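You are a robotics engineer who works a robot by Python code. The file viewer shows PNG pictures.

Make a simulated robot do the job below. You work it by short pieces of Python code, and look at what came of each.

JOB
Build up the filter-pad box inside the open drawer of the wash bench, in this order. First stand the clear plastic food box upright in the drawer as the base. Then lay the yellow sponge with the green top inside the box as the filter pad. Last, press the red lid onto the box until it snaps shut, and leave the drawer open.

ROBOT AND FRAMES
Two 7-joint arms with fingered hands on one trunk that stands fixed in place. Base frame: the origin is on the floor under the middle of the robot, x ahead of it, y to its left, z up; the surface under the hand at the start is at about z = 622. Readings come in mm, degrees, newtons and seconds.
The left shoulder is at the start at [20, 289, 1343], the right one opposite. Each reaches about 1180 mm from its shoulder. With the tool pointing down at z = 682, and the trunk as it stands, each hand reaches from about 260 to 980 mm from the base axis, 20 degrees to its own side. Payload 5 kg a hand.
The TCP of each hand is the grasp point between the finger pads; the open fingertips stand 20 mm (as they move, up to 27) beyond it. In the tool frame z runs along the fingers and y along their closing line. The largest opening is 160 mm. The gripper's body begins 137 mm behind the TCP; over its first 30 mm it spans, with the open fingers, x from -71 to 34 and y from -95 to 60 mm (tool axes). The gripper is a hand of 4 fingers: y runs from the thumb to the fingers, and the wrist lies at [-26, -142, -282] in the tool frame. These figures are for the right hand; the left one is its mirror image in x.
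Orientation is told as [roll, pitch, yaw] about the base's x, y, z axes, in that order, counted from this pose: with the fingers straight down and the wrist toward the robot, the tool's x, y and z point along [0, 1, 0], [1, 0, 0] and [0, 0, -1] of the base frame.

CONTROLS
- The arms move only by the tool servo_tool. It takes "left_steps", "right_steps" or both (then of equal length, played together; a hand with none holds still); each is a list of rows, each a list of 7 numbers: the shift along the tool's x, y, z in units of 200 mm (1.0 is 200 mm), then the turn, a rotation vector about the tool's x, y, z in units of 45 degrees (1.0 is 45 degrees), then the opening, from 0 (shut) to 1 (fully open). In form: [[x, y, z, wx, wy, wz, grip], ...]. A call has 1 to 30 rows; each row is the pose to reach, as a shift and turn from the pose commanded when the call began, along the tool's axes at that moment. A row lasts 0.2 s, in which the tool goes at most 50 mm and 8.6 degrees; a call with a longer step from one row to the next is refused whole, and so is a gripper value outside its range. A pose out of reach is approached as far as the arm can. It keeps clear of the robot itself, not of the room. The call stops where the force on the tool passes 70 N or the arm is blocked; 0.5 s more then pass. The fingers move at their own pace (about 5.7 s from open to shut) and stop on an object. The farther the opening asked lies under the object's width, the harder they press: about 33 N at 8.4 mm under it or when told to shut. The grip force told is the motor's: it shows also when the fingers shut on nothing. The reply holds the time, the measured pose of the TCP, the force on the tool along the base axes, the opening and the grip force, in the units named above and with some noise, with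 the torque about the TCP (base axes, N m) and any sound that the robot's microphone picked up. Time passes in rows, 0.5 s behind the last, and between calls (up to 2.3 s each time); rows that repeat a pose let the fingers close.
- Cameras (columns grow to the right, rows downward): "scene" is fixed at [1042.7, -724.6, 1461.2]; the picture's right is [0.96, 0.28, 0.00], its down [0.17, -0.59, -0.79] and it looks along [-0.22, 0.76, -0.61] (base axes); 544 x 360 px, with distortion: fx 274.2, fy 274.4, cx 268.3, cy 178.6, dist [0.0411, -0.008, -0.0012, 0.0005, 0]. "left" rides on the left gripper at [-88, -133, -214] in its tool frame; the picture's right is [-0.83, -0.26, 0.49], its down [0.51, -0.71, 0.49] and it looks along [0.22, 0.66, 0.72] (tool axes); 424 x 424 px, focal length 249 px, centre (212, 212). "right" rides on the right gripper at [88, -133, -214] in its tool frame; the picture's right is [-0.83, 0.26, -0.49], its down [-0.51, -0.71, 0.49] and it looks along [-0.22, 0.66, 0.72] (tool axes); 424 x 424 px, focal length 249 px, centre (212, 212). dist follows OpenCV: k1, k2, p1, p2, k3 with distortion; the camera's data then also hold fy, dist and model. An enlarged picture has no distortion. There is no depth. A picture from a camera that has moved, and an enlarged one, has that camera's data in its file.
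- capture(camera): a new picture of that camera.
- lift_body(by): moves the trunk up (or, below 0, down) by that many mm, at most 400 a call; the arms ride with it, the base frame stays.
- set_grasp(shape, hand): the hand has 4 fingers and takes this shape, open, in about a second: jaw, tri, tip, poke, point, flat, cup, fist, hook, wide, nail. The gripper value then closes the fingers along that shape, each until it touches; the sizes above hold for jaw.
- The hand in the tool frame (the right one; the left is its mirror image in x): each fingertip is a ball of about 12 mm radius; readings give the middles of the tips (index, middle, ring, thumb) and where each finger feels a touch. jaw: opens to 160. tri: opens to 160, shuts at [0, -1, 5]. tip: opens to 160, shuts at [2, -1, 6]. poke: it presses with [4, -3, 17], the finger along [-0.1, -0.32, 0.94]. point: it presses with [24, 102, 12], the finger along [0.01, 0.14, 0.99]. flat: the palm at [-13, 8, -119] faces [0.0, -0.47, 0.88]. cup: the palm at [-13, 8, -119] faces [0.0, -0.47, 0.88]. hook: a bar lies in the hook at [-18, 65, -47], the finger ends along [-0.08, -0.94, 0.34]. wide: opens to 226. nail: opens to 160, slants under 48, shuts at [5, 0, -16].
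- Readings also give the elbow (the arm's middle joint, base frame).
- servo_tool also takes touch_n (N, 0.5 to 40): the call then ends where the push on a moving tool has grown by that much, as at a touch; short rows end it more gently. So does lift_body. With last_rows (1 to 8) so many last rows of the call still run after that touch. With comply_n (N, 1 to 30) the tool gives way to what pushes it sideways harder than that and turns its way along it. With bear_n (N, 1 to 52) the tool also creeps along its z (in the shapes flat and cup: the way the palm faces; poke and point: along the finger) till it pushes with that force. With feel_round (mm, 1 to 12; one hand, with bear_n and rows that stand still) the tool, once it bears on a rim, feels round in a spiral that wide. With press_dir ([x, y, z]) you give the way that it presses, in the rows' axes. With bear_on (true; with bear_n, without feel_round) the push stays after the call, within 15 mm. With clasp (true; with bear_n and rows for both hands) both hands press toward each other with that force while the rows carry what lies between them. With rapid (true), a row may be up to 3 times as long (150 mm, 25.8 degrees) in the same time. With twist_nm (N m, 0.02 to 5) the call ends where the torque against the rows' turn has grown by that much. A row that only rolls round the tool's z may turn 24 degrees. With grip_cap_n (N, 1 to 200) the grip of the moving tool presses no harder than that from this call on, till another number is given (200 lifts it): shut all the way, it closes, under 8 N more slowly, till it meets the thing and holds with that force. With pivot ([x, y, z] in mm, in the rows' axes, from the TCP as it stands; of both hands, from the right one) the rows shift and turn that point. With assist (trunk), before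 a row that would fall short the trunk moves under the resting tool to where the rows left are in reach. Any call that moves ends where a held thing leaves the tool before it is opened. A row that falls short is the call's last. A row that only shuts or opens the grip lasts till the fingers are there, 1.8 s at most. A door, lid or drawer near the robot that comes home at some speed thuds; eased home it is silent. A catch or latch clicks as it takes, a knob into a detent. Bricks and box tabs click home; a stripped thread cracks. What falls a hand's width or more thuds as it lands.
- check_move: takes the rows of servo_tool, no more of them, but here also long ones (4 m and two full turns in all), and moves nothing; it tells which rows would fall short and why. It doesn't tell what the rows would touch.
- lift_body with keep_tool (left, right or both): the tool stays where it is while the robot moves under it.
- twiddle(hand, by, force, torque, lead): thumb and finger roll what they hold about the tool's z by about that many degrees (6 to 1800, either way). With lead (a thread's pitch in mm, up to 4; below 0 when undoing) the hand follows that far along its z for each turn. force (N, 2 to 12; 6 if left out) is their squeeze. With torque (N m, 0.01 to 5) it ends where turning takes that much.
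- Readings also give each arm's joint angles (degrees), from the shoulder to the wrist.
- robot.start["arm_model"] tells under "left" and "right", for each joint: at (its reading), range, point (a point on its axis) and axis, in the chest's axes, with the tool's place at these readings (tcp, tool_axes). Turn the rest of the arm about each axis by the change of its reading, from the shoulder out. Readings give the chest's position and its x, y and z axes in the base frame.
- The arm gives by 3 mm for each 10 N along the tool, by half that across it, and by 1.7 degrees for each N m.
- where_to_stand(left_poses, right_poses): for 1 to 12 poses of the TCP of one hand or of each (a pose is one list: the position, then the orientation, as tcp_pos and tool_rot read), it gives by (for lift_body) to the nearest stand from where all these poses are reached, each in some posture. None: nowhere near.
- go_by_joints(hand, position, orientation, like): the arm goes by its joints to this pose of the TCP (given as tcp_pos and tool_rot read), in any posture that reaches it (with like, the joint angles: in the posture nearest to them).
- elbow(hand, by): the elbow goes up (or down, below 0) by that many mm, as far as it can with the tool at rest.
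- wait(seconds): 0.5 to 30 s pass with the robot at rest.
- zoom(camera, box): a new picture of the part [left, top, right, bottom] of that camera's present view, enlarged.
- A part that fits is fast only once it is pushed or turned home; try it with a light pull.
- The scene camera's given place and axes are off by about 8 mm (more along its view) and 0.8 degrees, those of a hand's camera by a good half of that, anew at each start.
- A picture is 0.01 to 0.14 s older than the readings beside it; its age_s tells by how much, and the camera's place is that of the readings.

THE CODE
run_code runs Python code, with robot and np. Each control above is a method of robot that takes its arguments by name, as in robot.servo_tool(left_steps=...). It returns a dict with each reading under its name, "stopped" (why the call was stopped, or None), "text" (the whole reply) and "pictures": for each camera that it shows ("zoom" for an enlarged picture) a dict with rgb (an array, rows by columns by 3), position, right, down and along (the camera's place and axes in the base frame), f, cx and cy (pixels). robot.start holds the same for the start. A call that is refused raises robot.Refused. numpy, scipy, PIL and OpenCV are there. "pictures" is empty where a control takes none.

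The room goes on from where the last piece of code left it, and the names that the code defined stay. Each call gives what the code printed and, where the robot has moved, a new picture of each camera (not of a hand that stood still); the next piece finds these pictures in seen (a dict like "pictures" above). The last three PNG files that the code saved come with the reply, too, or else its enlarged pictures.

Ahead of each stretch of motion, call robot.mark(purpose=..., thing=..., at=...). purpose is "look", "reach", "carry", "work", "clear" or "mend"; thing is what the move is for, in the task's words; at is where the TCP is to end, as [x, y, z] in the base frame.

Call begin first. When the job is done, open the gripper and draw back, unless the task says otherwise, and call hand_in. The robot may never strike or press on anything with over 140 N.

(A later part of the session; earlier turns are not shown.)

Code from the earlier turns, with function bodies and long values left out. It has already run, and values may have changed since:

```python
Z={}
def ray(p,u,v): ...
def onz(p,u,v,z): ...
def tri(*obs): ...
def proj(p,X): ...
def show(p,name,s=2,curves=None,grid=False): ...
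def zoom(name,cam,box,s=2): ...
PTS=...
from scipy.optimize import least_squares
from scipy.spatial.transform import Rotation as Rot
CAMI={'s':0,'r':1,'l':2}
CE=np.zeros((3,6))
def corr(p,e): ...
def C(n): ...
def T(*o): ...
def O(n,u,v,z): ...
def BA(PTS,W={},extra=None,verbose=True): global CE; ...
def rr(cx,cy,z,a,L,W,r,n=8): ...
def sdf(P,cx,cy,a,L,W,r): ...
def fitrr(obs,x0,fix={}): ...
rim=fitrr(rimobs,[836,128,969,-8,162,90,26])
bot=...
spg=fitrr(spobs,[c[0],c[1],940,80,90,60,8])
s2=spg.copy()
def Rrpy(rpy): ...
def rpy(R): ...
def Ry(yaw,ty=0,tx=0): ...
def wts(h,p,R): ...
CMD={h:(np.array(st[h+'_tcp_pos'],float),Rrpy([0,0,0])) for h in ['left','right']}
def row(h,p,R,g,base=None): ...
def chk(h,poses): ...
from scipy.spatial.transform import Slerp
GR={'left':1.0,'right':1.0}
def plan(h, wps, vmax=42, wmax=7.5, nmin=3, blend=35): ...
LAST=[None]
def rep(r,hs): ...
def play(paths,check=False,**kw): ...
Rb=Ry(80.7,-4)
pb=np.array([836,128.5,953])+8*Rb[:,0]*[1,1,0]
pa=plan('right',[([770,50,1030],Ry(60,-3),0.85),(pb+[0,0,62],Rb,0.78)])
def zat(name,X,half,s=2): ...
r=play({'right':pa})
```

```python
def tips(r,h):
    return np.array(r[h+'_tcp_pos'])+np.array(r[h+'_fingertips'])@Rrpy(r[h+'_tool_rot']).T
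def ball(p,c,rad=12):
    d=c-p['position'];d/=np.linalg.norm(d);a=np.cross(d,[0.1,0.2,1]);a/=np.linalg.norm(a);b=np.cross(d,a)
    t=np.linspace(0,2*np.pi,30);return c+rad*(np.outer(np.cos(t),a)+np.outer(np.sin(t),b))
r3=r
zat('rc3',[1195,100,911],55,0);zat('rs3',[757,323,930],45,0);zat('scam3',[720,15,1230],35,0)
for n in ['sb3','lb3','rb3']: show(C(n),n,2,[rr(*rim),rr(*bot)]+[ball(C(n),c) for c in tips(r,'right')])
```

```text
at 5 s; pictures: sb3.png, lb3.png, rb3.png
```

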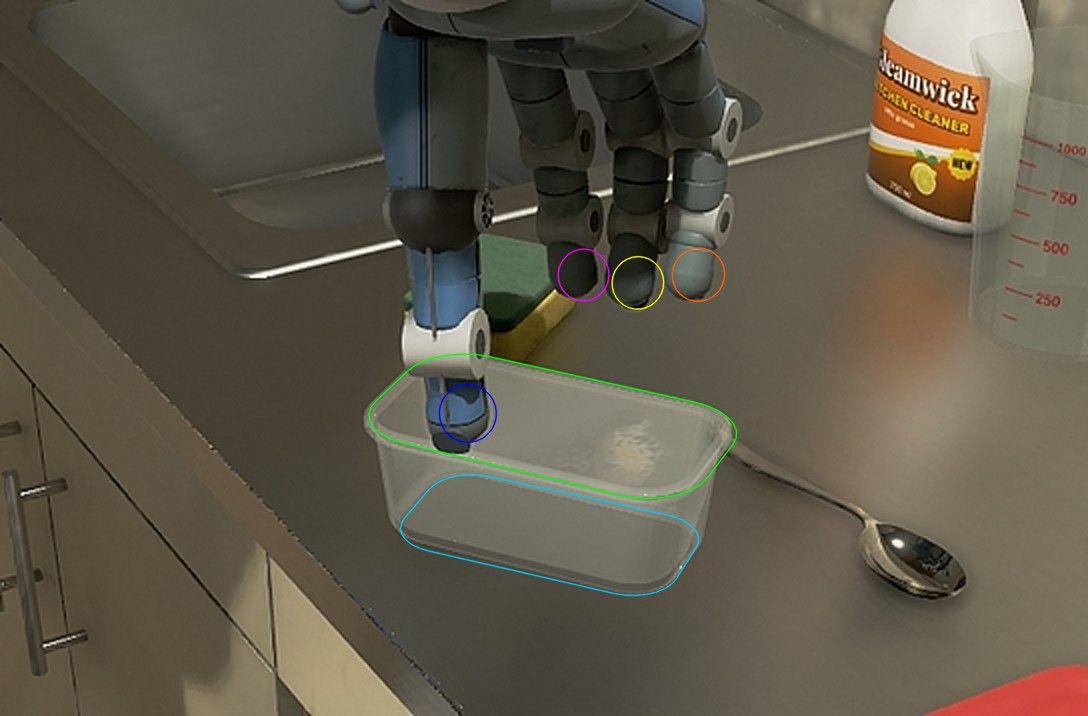

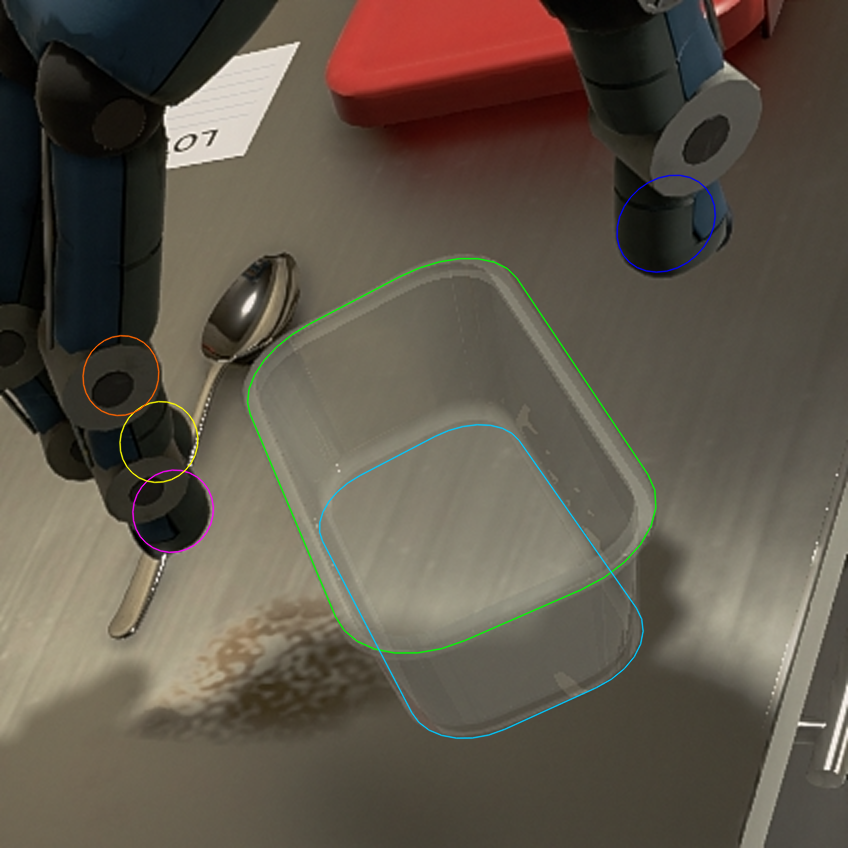

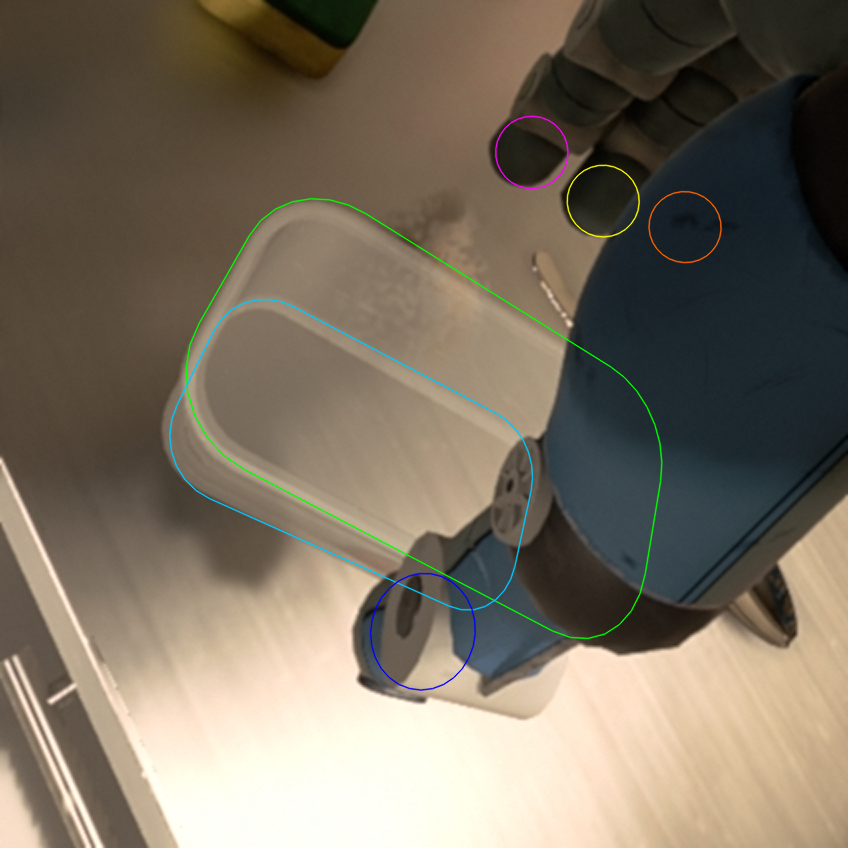

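```python
card=np.array([T(*PTS['card'+c])[0] for c in 'ABCDA'])
show(C('rc3'),'rc3',2,[card]);show(C('rs3'),'rs3',2,[rr(*spg),rr(*s2)])
show(C('scam3'),'scam3',2,[ball(C('scam3'),Z['rc3']['position'],30)])
```

```text
at 5 s; pictures: rc3.png, rs3.png, scam3.png
```

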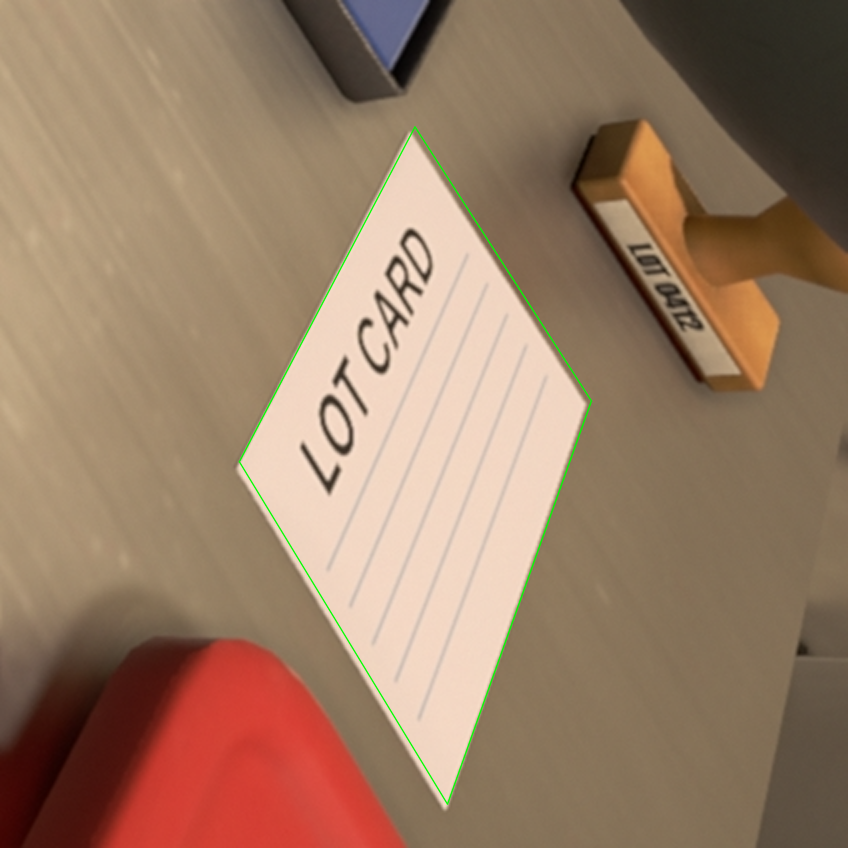

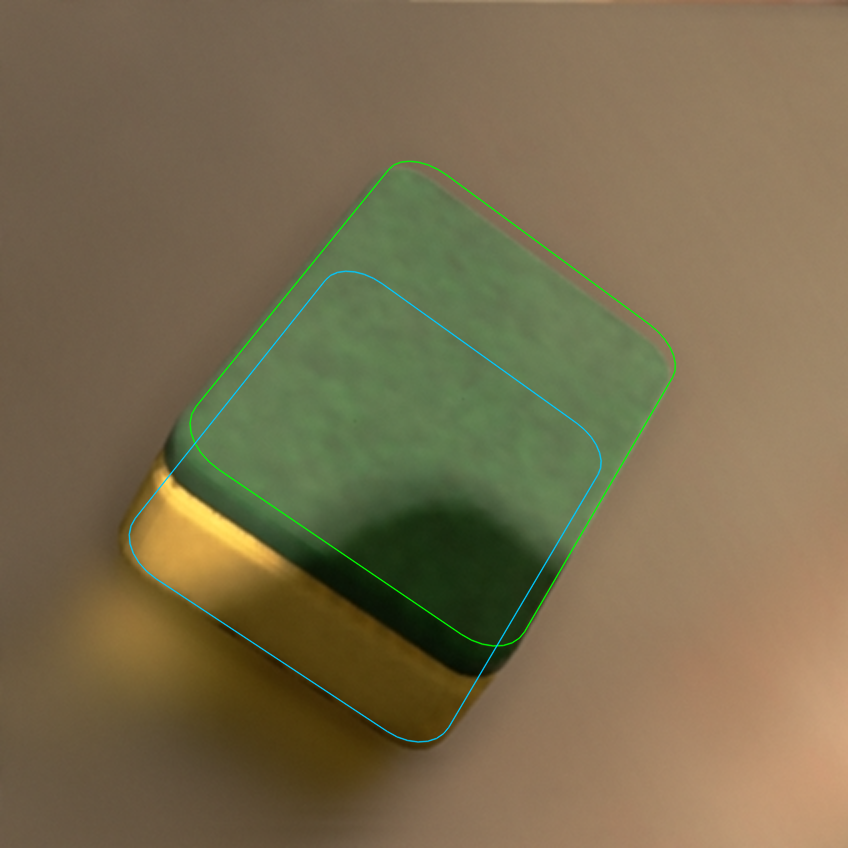

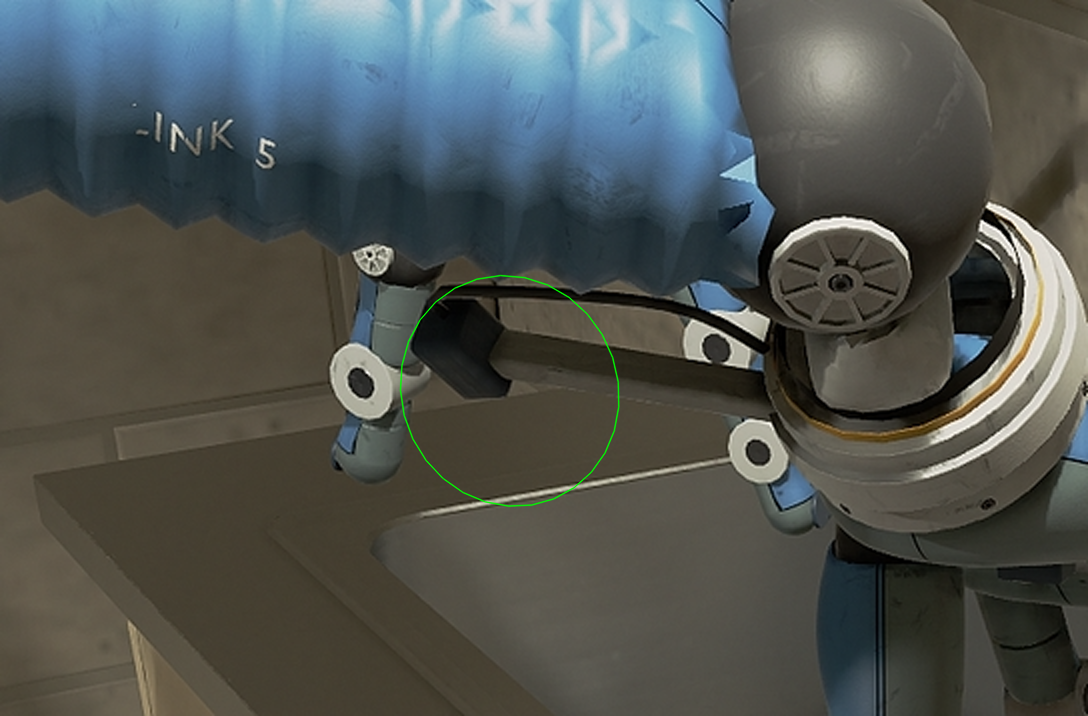

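```python
pb=np.array([827,129,953.])
pa=plan('right',[(pb,Rb,0.76)],vmax=20)
pa+=[(pb,Rb,0.6),(pb,Rb,0.3),(pb,Rb,0.3)]
r=play({'right':pa},grip_cap_n=12)
zat('sb4',[836,128,960],40);zat('lb4',[836,128,950],60);
```

```text
aim-meas [ 2.4  0.4 -1. ] [-0.03 -0.2  -0.2 ]
t 9.7 stopped: None []
{'tcp_pos': [824.6, 128.6, 954.0], 'tool_rot': [-3.8, 0.0, 80.9], 'force': [0.3, 0.8, -0.7], 'mean force': [0.11, 0.08, -0.1], 'moment': [0.04, -0.01, -0.02], 'width': 73.9, 'grip_force': 11.7, 'shape': 'jaw', 'fingertips': [[10.1, 47.3, 6.1], [-19.5, 47.9, 6.3], [-49.2, 48.3, -0.2], [0.8, -51.8, 5.3]], 'touch': [[9.6, 38.4, 4.5], [-19.2, 38.3, 4.5], [-48.9, 41.3, -7.0], [0.2, -44.6, -6.4]], 'joint angles': [109.3, -8.2, 34.4, 42.5, 3.0, -49.3, -69.3], 'elbow': [445.8, -207.0, 1340.9], "joints allow a turn about the tool's z of": [50.0, -10.0]}
at 10 s; pictures: scene, right, sb4.png, lb4.png
```

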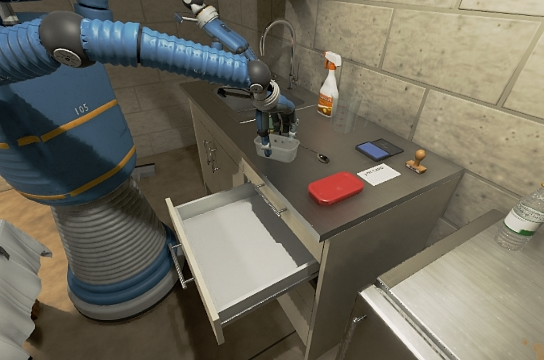

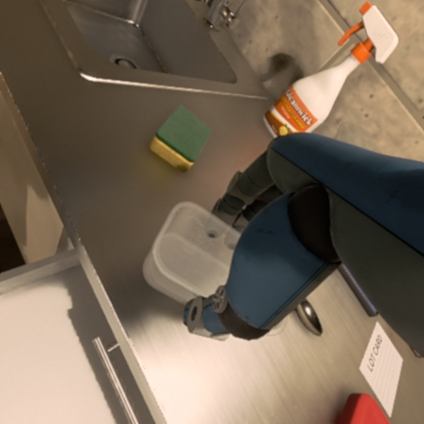

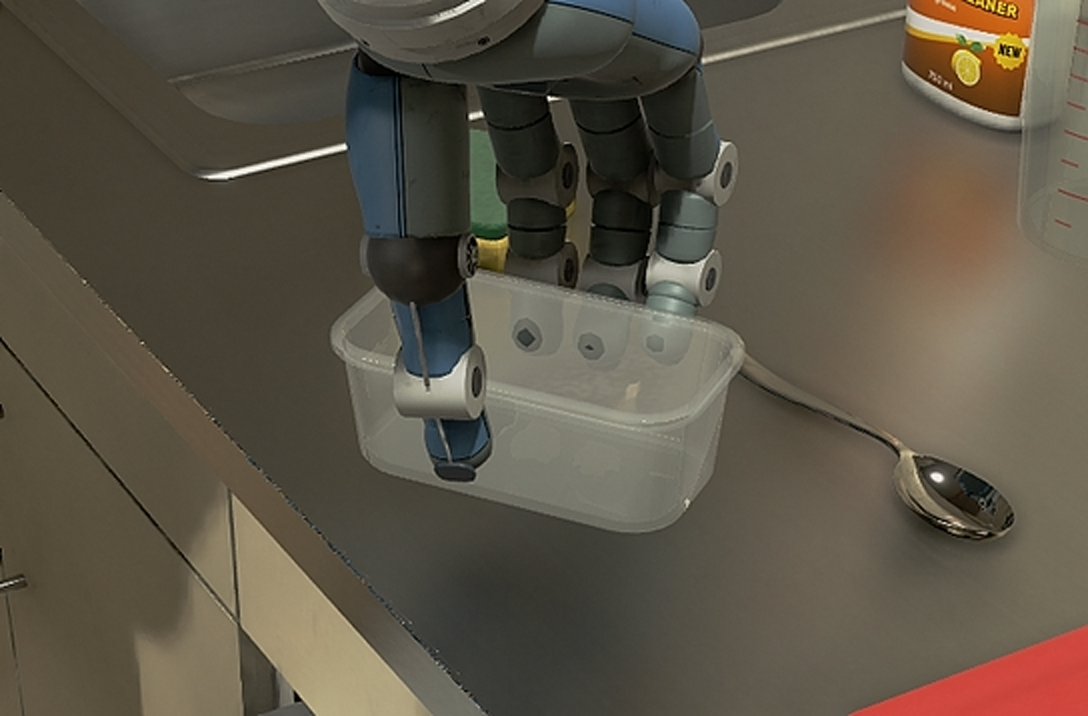

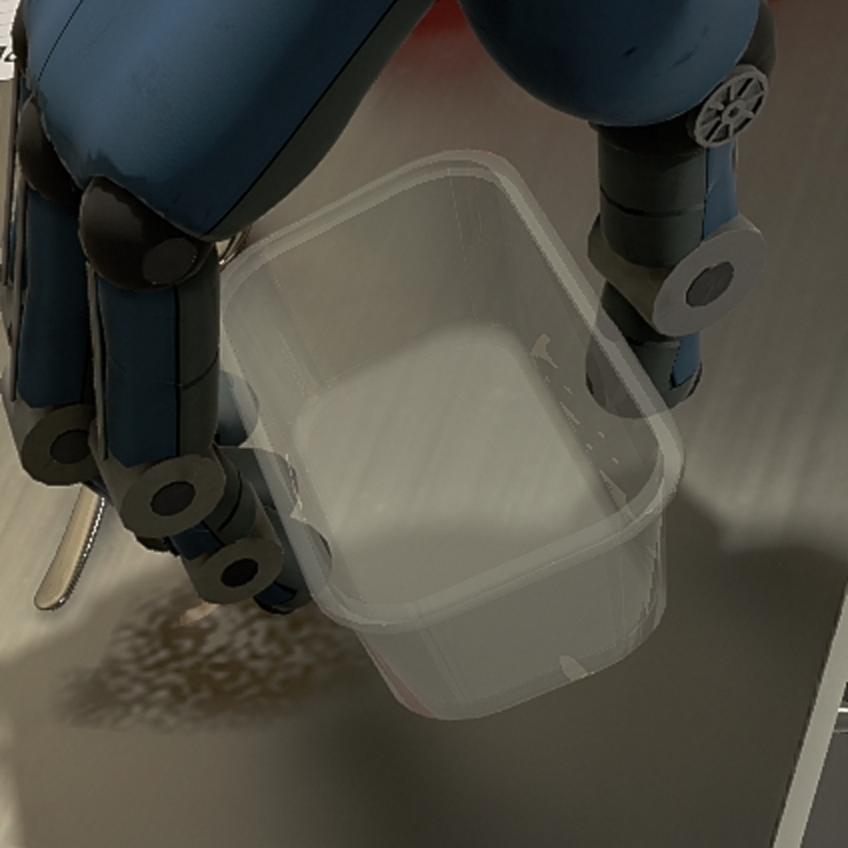

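```python
zat('rc4',[1195,100,911],55,0)
Rp=Ry(0,-4); pp=np.array([705,-77,665.])
pa=plan('right',[([822,120,1003],Ry(78,-4),.3),([709,-69,992],Ry(22,-4),.3),([705,-77,790],Rp,.3),(pp+[0,0,14],Rp,.3)],vmax=38)
play({'right':pa},check=True)
robot.mark(purpose="carry",thing="clear plastic food box",at=[705,-77,665])
r=play({'right':pa})
zat('sb5',[704,-88,660],36);zat('rb5',[704,-88,660],110);
```

```text
20 every row is in reach
right fingertips at the last pose, as now bent (base frame): [[752.0, -69.0, 673.0], [752.0, -98.0, 675.0], [752.0, -127.0, 683.0], [652.0, -78.0, 675.0]]
aim-meas [0.3 0.1 0.1] [ 0.1 -0.2 -0.2]
t 15.1 stopped: None []
{'tcp_pos': [704.7, -77.1, 678.9], 'tool_rot': [-4.1, 0.2, 0.2], 'force': [0.3, -0.7, 0.8], 'moment': [0.03, -0.01, -0.05], 'width': 41.0, 'grip_force': 2.2, 'shape': 'jaw', 'fingertips': [[9.6, 29.0, 5.8], [-18.9, 32.1, 6.5], [-48.5, 45.1, -0.7], [1.1, -33.2, 4.7]], 'touch': [None, [-21.2, 44.0, -16.5], [-45.1, 35.9, -0.8], [-5.9, -27.8, -7.1]], 'joint angles': [111.3, -11.0, 15.8, 96.2, 45.5, 30.6, -37.5], 'elbow': [441.8, -191.4, 1348.8], "joints allow a turn about the tool's z of": [120.0, -140.0]}
at 15 s; pictures: scene, right, sb5.png, rb5.png
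```

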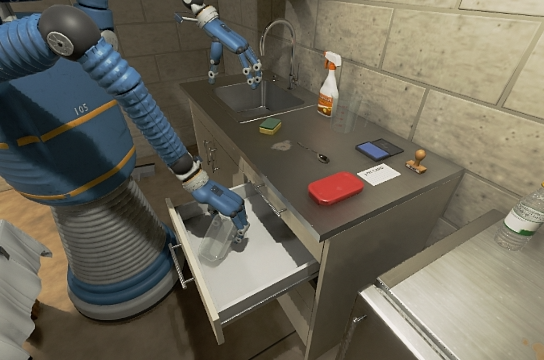

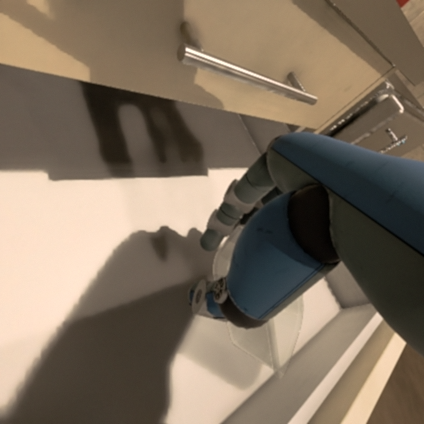

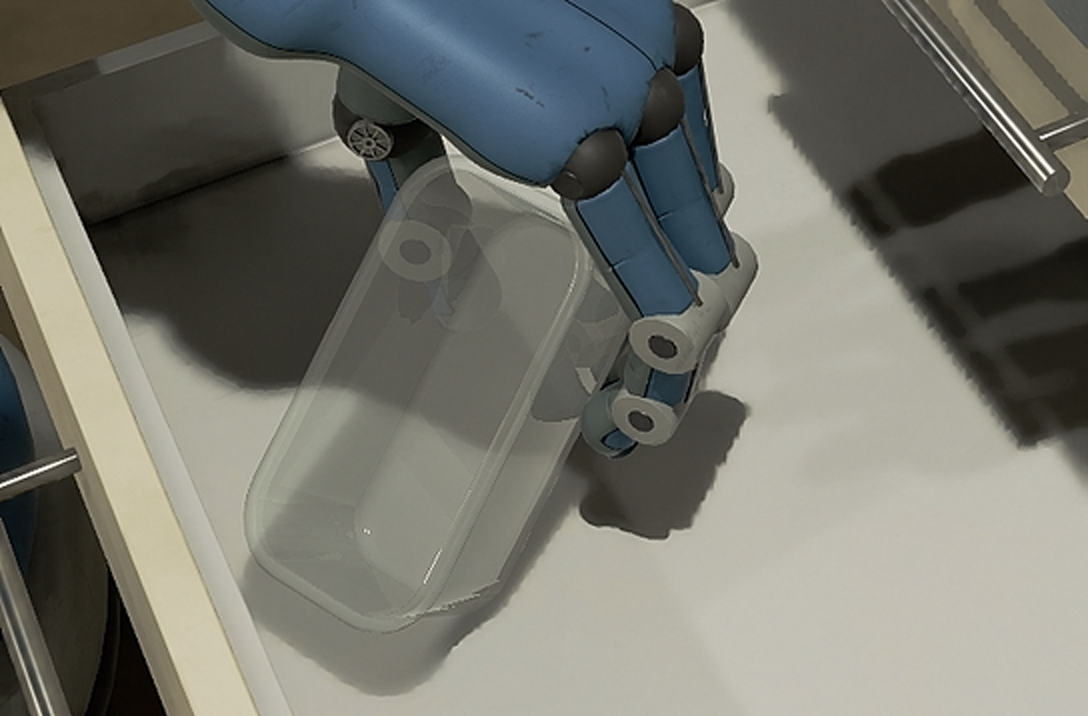

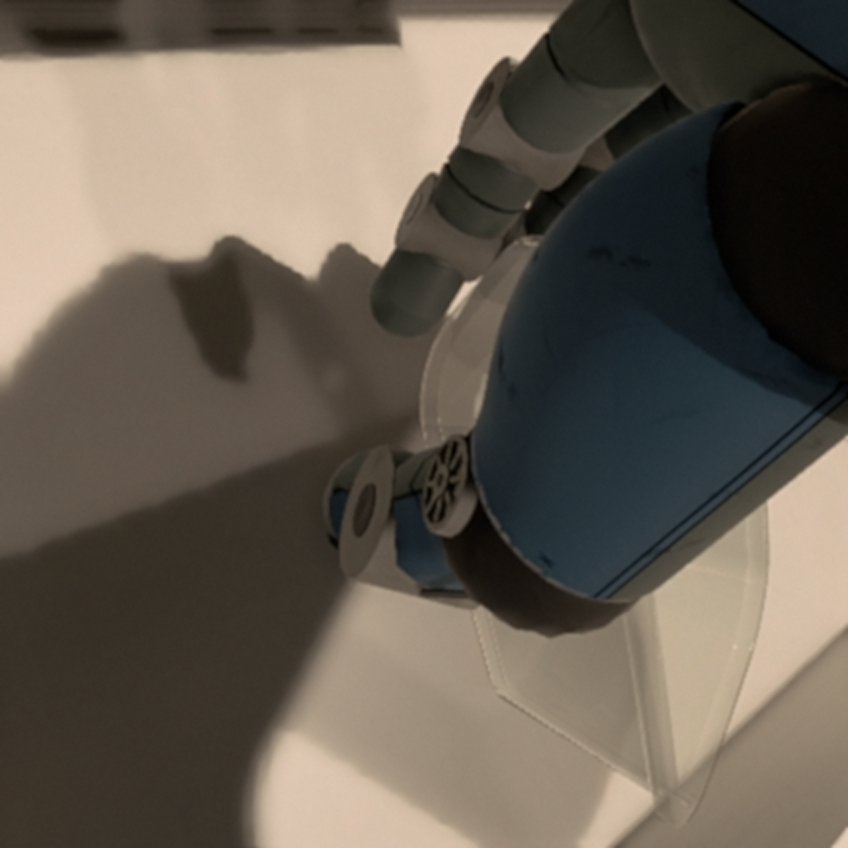

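```python
print(r['text'])
zat('sb6',[690,-120,660],36);zat('rb6',[690,-120,660],130);
p=robot.capture(camera='left');print(p['text']);Z['l6']=p['pictures']['left'];show(Z['l6'],'l6',2)
```

```text
time_s: 15.1
left_tcp_pos: [598.9, 324.3, 1098.7]
left_tool_rot: [-0.2, 0.1, -0.1]
left_force: [0.2, 0.1, -0.2]
left_moment: [0.0, -0.01, -0.02]
left_width: 159.8
left_grip_force: 0.1
left_shape: jaw
left_fingertips: [[-11.2, 91.6, 4.1], [18.9, 92.0, 5.2], [47.3, 93.0, -0.4], [0.6, -92.9, 2.8]]
left_joint angles: [170.0, 6.5, -4.8, 124.8, -6.6, -7.7, -1.5]
left_elbow: [131.3, 339.8, 1654.2]
right_tcp_pos: [704.7, -77.1, 678.9]
right_tool_rot: [-4.1, 0.2, 0.2]
right_force: [0.3, -0.7, 0.8]
right_moment: [0.03, -0.01, -0.05]
right_width: 41.0
right_grip_force: 2.2
right_shape: jaw
right_fingertips: [[9.6, 29.0, 5.8], [-18.9, 32.1, 6.5], [-48.5, 45.1, -0.7], [1.1, -33.2, 4.7]]
right_touch: [-, [-21.2, 44.0, -16.5], [-45.1, 35.9, -0.8], [-5.9, -27.8, -7.1]]
right_joint angles: [111.3, -11.0, 15.8, 96.2, 45.5, 30.6, -37.5]
right_elbow: [441.8, -191.4, 1348.8]
right joints allow a turn about the tool's z of: [120.0, -140.0]
trunk travel left (down, up): [-224.0, 466.0]
chest position: [9.1, 2.2, 1220.8]
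chest axes: [[1.0, 0.0, -0.0071], [0.0, 1.0, -0.0017], [0.0071, 0.0017, 1.0]]
taken
at 15 s; pictures: sb6.png, rb6.png, l6.png
```

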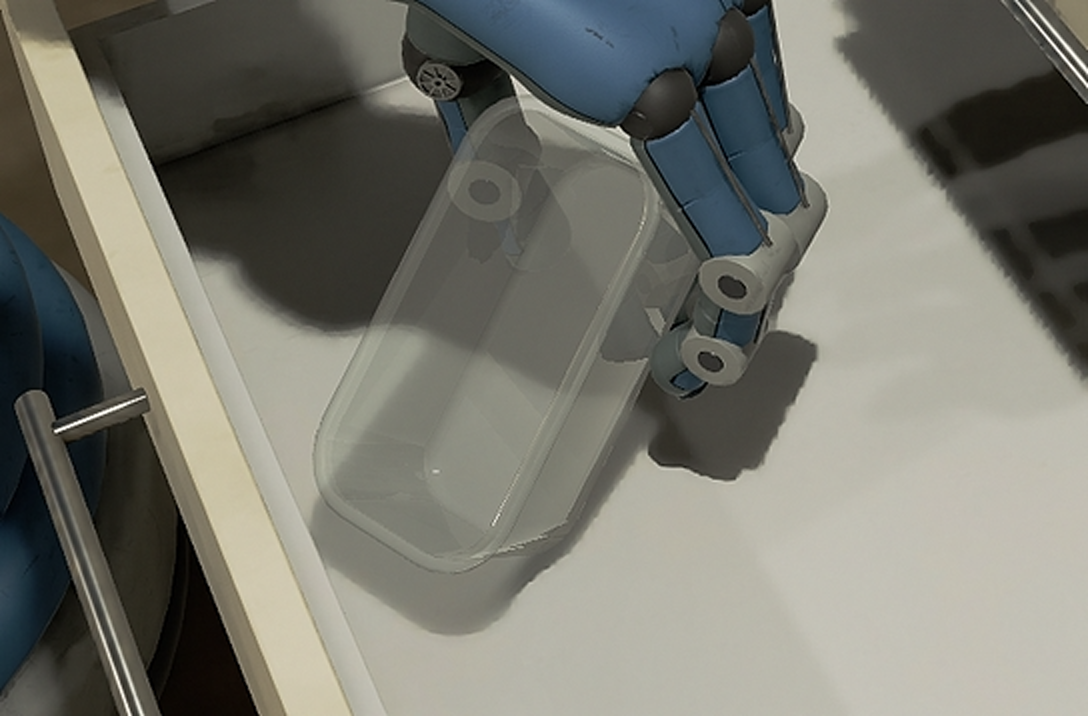

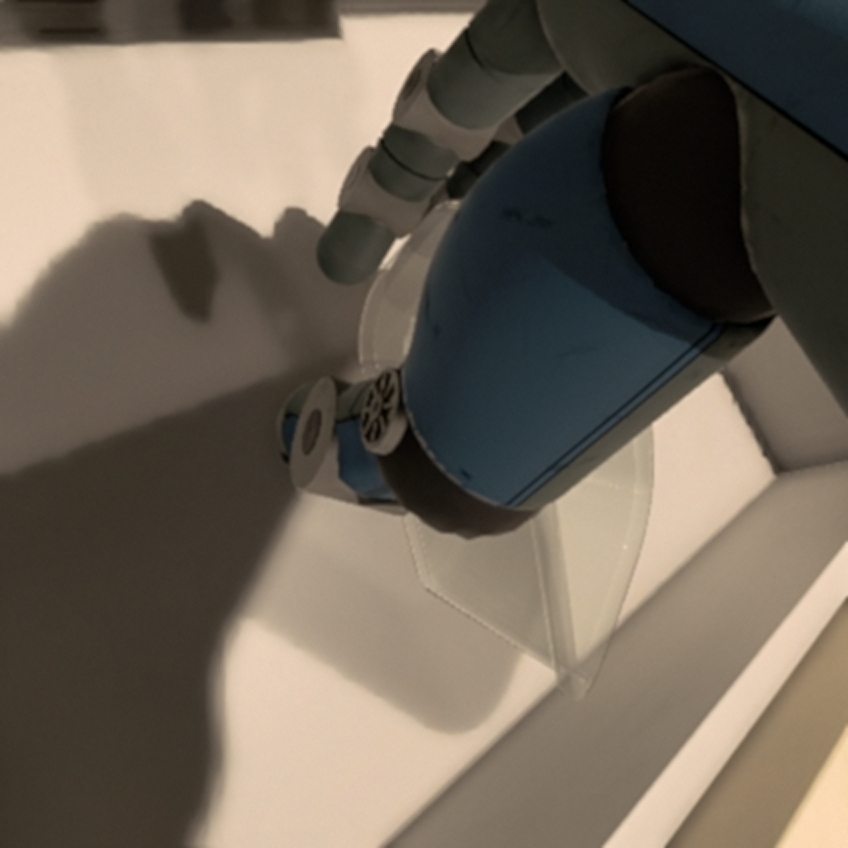

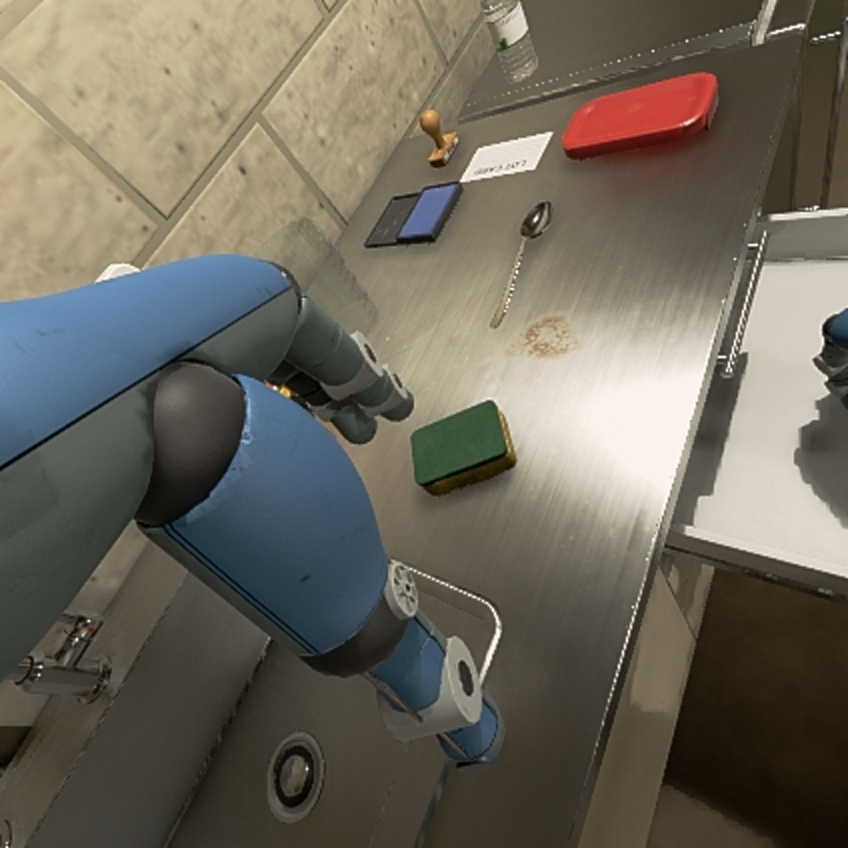

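```python
BH=58
RIM=rr(0,0,BH-1,0,162.5,89.5,27,10);BOT=rr(0,0,1.5,0,140,73,21,10);TOPW=rr(0,0,BH-4,0,152,79,22,10)
def pose(x): return np.array(x[:3]),Rot.from_euler('xyz',x[3:6],degrees=True).as_matrix()
def tf(x,P): t,R=pose(x);return P@R.T+t
def dpoly(uv,q):
    a=uv[:-1];b=uv[1:];d=b-a;t=np.clip(((q-a)*d).sum(1)/np.maximum((d*d).sum(1),1e-9),0,1);e=q-(a+t[:,None]*d)
    n=np.linalg.norm(e,axis=1);i=n.argmin();return n[i]*np.sign(d[i,0]*e[i,1]-d[i,1]*e[i,0])
def fit6(obs,x0,prior=None):
    def res(x):
        r=[]
        for n,M,pts in obs:
            p=C(n);uv=proj(p,tf(x,M));sc=np.linalg.norm(x[:3]-p['position'])/p['f']
            r+=[dpoly(uv,np.array(q)/2)*sc for q in pts]
        if prior: r+=prior(x)
        return r
    s=least_squares(res,x0,loss='soft_l1');print(s.x.round(1),round(s.cost,1),np.round(s.fun,1));return s.x
obs=[('sb6',RIM,[(520,96),(480,118),(440,185),(380,308),(325,418),(313,465),(325,502),(380,542),(440,571),(480,563),(515,525),(560,430),(620,300),(655,220),(660,190)]),
('sb6',BOT,[(572,517),(610,440),(650,372)]),
('rb6',RIM,[(652,440),(652,500),(625,600),(588,690),(578,698)]),
('rb6',BOT,[(428,588),(407,525),(360,330),(385,265),(445,205)])]
xb=fit6(obs,np.array([690,-150,640,-25,-15,80.]))
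for M in (RIM,BOT):
    P=tf(xb,M);print(P[P[:,2].argmin()].round(),P[P[:,2].argmax()].round(),'amin',((P[:,0]+P[:,1])/2**.5).min())
print('up',pose(xb)[1][:,2], 'com',tf(xb,np.array([[0,0,22.]])))
for n in ['sb6','rb6']: show(C(n),n,2,[tf(xb,RIM),tf(xb,BOT)]+[ball(C(n),c) for c in tips(r,'right')])
```

```text
[ 698.5 -118.   668.4   -2.8  -37.4   74.1] 12.5 [-0.9 -0.8  0.1 -0.1  0.3  1.3  0.8  0.3 -0.3  0.1  0.6  0.5 -0.1 -0.8
 -0.3 -3.3 -2.8 -0.1 -0.   0.1 -0.8 -2.7 -0.3 -1.5 -1.1  0.1  2.7  1.1]
[ 652. -207.  664.] [721. -94. 764.] amin 310.67153237736
[ 668. -168.  626.] [728. -70. 713.] amin 351.0770582386226
up [-0.21363101 -0.56967433  0.79362016] com [[ 693.80639069 -130.50180409  685.82637656]]
at 15 s; pictures: sb6.png, rb6.png
```

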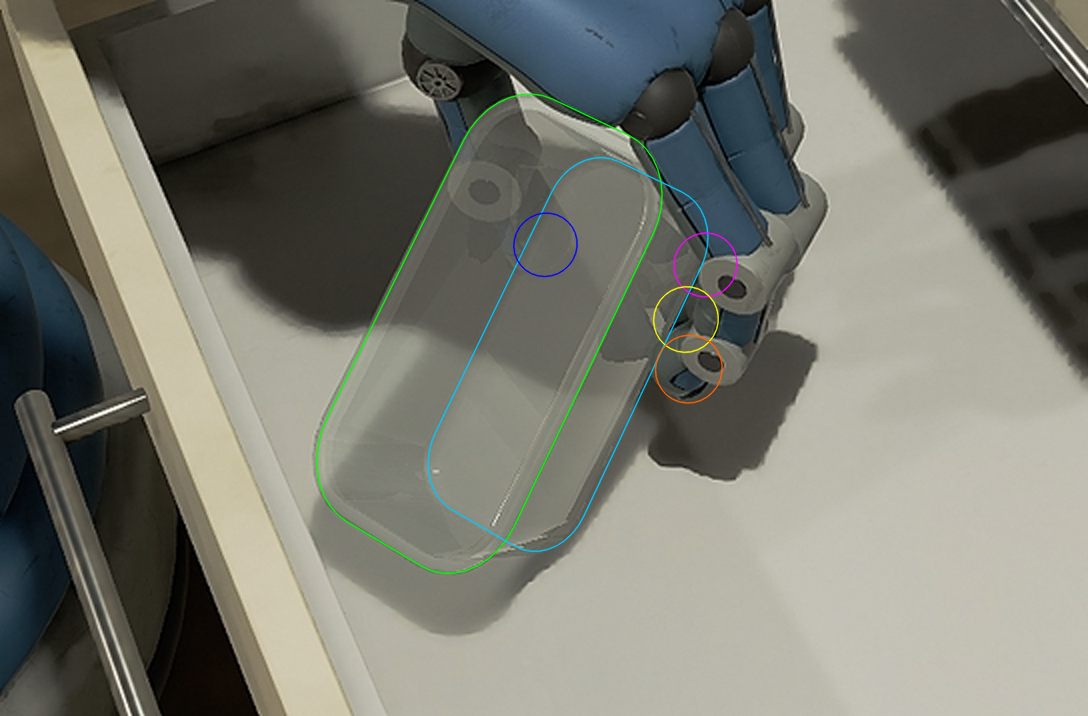

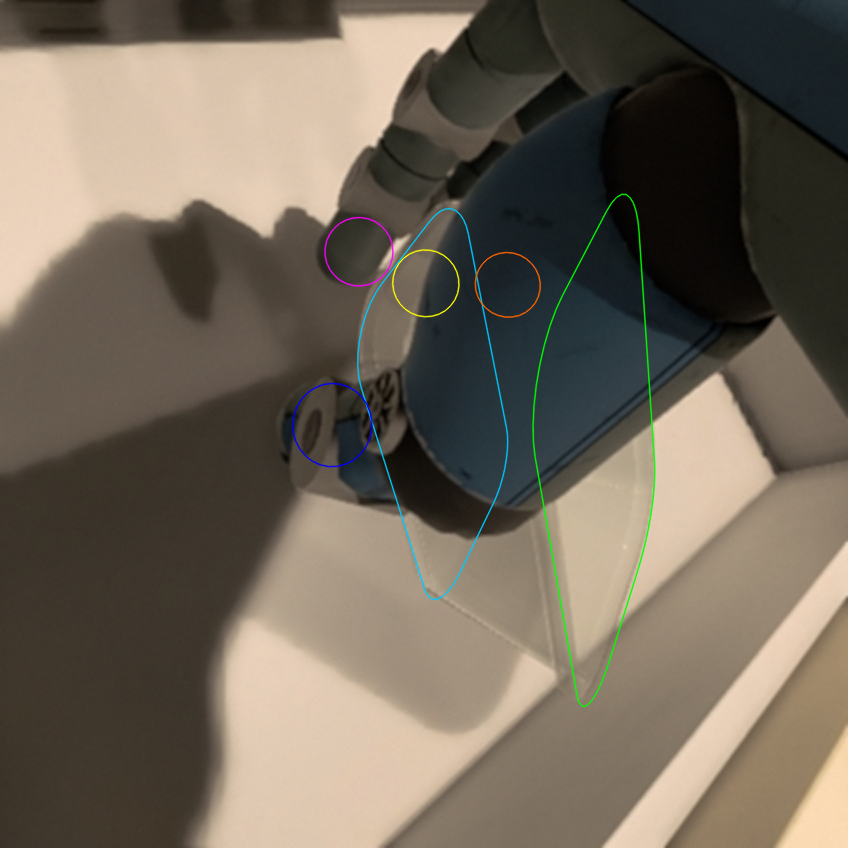

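```python
robot.mark(purpose="mend",thing="clear plastic food box",at=[705,-77,646])
p1=np.array([705,-77,646.])
pa=plan('right',[(p1,Rp,.3)],vmax=5)
r=play({'right':pa},touch_n=5)
pa=[(CMD['right'][0],CMD['right'][1],g) for g in (.55,.84)]
r=play({'right':pa})
zat('sb7',[695,-110,660],36);zat('rb7',[695,-110,660],130);
```

```text
aim-meas [ 1.7  1.5 -1. ] [ 0.1 -0.2 -0.2]
t 17.3 stopped: None []
{'tcp_pos': [703.3, -78.5, 647.0], 'tool_rot': [-4.1, 0.2, 0.2], 'force': [-0.3, -0.3, -0.3], 'moment': [0.02, -0.02, -0.01], 'width': 41.6, 'grip_force': 0.3, 'shape': 'jaw', 'fingertips': [[10.9, 29.8, 5.8], [-19.0, 31.7, 6.3], [-48.5, 45.1, -0.7], [1.3, -36.0, 4.6]], 'touch': [None, [-18.0, 42.5, -18.5], None, [-5.3, -27.5, -7.5]], 'joint angles': [107.2, -10.9, 15.3, 93.6, 43.4, 31.7, -36.4], 'elbow': [450.5, -196.0, 1320.2], "joints allow a turn about the tool's z of": [110.0, -130.0]}
aim-meas [ 1.6  1.4 -1.2] [ 0.  -0.1 -0.2]
t 19.4 stopped: None []
{'tcp_pos': [703.4, -78.4, 647.2], 'tool_rot': [-4.0, 0.1, 0.2], 'force': [-0.1, 0.7, 0.1], 'mean force': [0.2, -0.1, -0.34], 'moment': [-0.01, 0.05, 0.01], 'width': 135.0, 'grip_force': 0.0, 'shape': 'jaw', 'fingertips': [[10.6, 80.0, 7.2], [-19.4, 79.1, 6.4], [-47.9, 81.0, 0.1], [-0.2, -81.4, 5.0]], 'joint angles': [107.2, -10.9, 15.3, 93.6, 43.3, 31.8, -36.4], 'elbow': [450.5, -196.0, 1320.2], "joints allow a turn about the tool's z of": [110.0, -130.0]}
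at 19 s; pictures: scene, right, sb7.png, rb7.png
```

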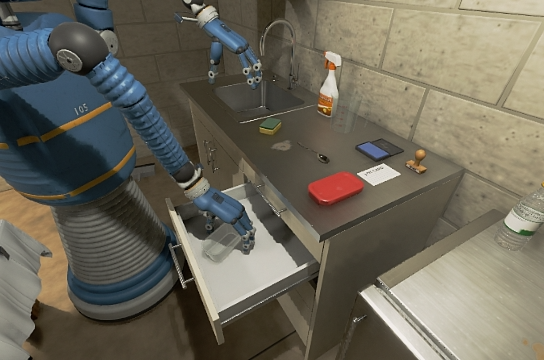

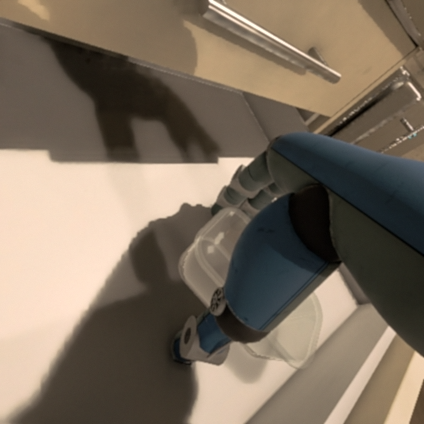

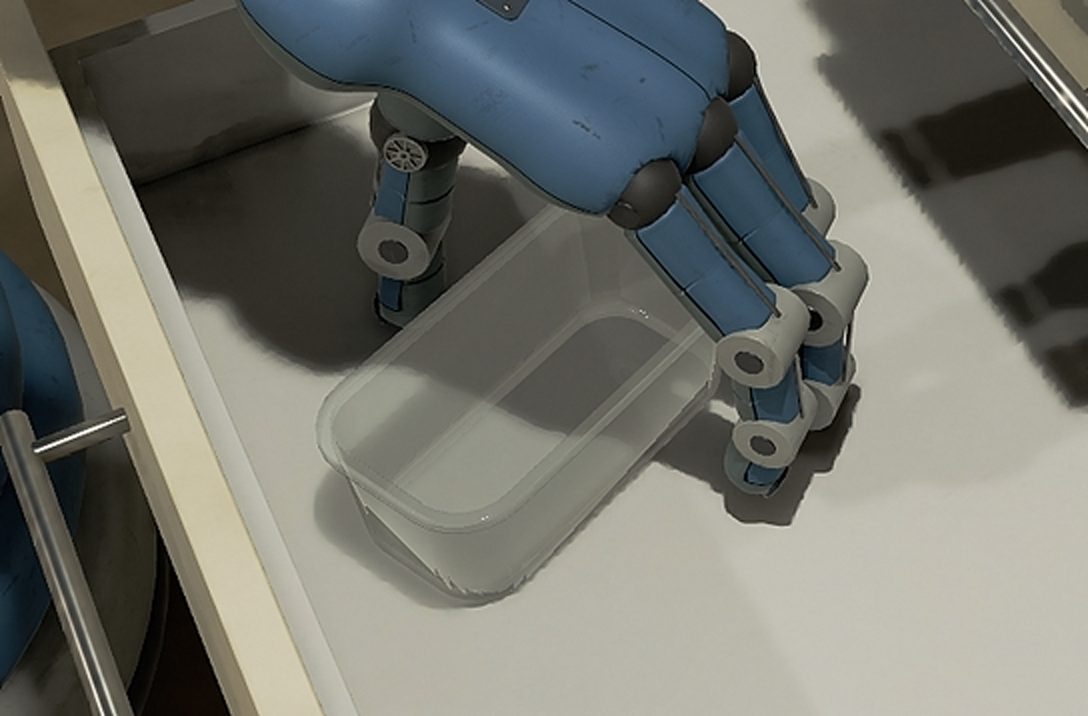

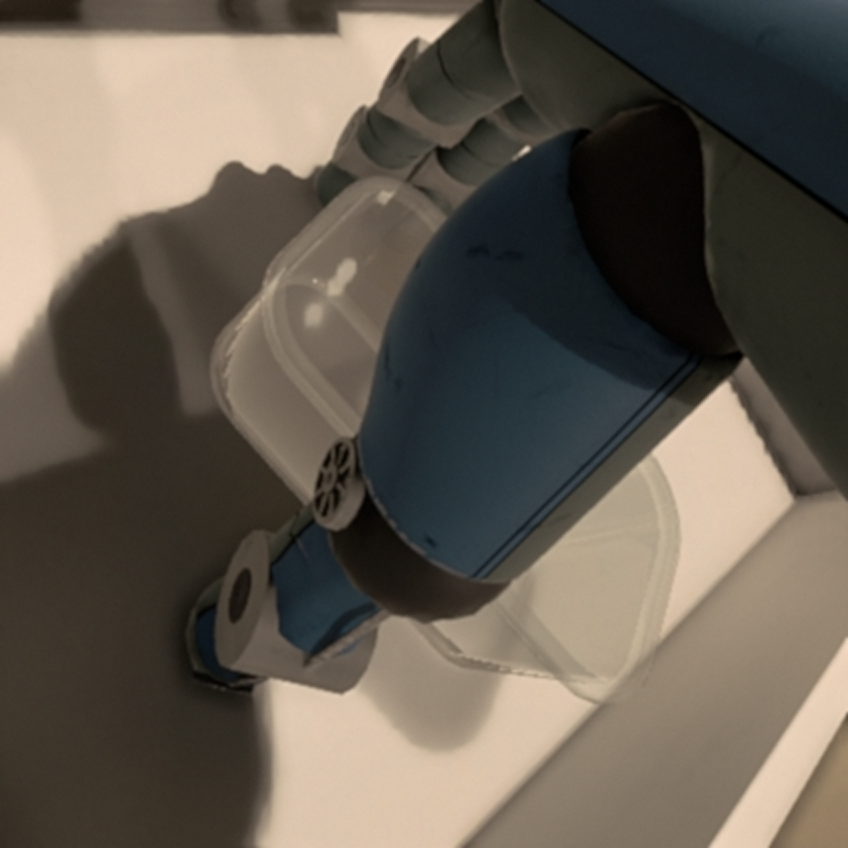

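```python
obs=[('sb7',RIM,[(550,206),(450,286),(350,370),(318,415),(322,455),(380,503),(440,531),(490,530),(530,503),(620,414),(700,337)]),
('sb7',BOT,[(520,582),(600,503),(700,402),(470,602),(400,565)]),
('rb7',RIM,[(660,465),(680,530),(665,620),(640,680),(600,702),(380,177),(330,205),(430,200)]),
('rb7',BOT,[(212,370),(230,320),(240,430),(300,498),(430,642),(465,667)])]
xb=fit6(obs,np.array([700,-120,622,0,0,65.]))
xb=fit6(obs,xb,lambda x:[x[3]*10,x[4]*10])
P=tf(xb,RIM);print('amin',((P[:,0]+P[:,1])/2**.5).min())
for n in ['sb7','rb7']: show(C(n),n,2,[tf(xb,RIM),tf(xb,BOT)]+[ball(C(n),c) for c in tips(r,'right')])
# drawer front lines: intersect viewing planes of the two cameras
def plane(n,a,b):
    p=C(n);o,d1=ray(p,a[0]/2,a[1]/2);_,d2=ray(p,b[0]/2,b[1]/2);N=np.cross(d1,d2);N/=np.linalg.norm(N);return N,N@o
def line(p1,p2,b=-600):
    X=np.linalg.solve(np.array([p1[0],p2[0],[-.7071,.7071,0]]),[p1[1],p2[1],b]);d=np.cross(p1[0],p2[0]);return round((X[0]+X[1])*.7071,1),X[2].round(1),(d/np.linalg.norm(d)).round(3)
Z['r7']=robot.capture(camera='right')['pictures']['right'];show(Z['r7'],'r7',2)
print('floor edge',O('rb7',790,500,622),O('rb7',465,845,622))
print('inner wall top',line(plane('sb7',(150,240),(357,710)),plane('rb7',(845,548),(637,845))))
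print('front top inner',line(plane('sb7',(30,10),(300,710)),plane('rb7',(845,625),(698,845))))
```

```text
[ 695.2 -117.9  626.1    2.1   -1.6   69.9] 25.9 [-1.5  1.1  2.5  1.8  1.5  1.4 -0.8  0.3  0.2  0.   0.4 -1.9 -2.  -2.
  1.9  3.8  1.1 -0.  -1.4 -5.  -0.5 -1.5  0.5 -1.5  0.1  2.4 -0.7 -0.9
 -2.3 -1.9]
[ 6.965e+02 -1.198e+02  6.244e+02  0.000e+00 -1.000e-01  7.040e+01] 31.9 [ 0.9  3.   4.   2.5  1.6  1.9  0.4  1.4  0.7  0.2  0.3 -3.6 -3.8 -4.2
  0.6  2.4 -0.3 -1.3 -1.6 -4.4 -0.8 -0.1 -0.1  0.3 -0.1  3.4 -1.8 -1.3
 -1.2 -0.7  0.2 -0.8]
amin 324.22294892446286
floor edge [ 794.1 -364.4  622. ] [ 601.9 -178.1  622. ]
inner wall top (np.float64(299.7), np.float64(676.7), array([ 0.716, -0.698, -0.027]))
front top inner (np.float64(285.5), np.float64(675.7), array([ 0.698, -0.715, -0.029]))
at 19 s; pictures: sb7.png, rb7.png, r7.png
```

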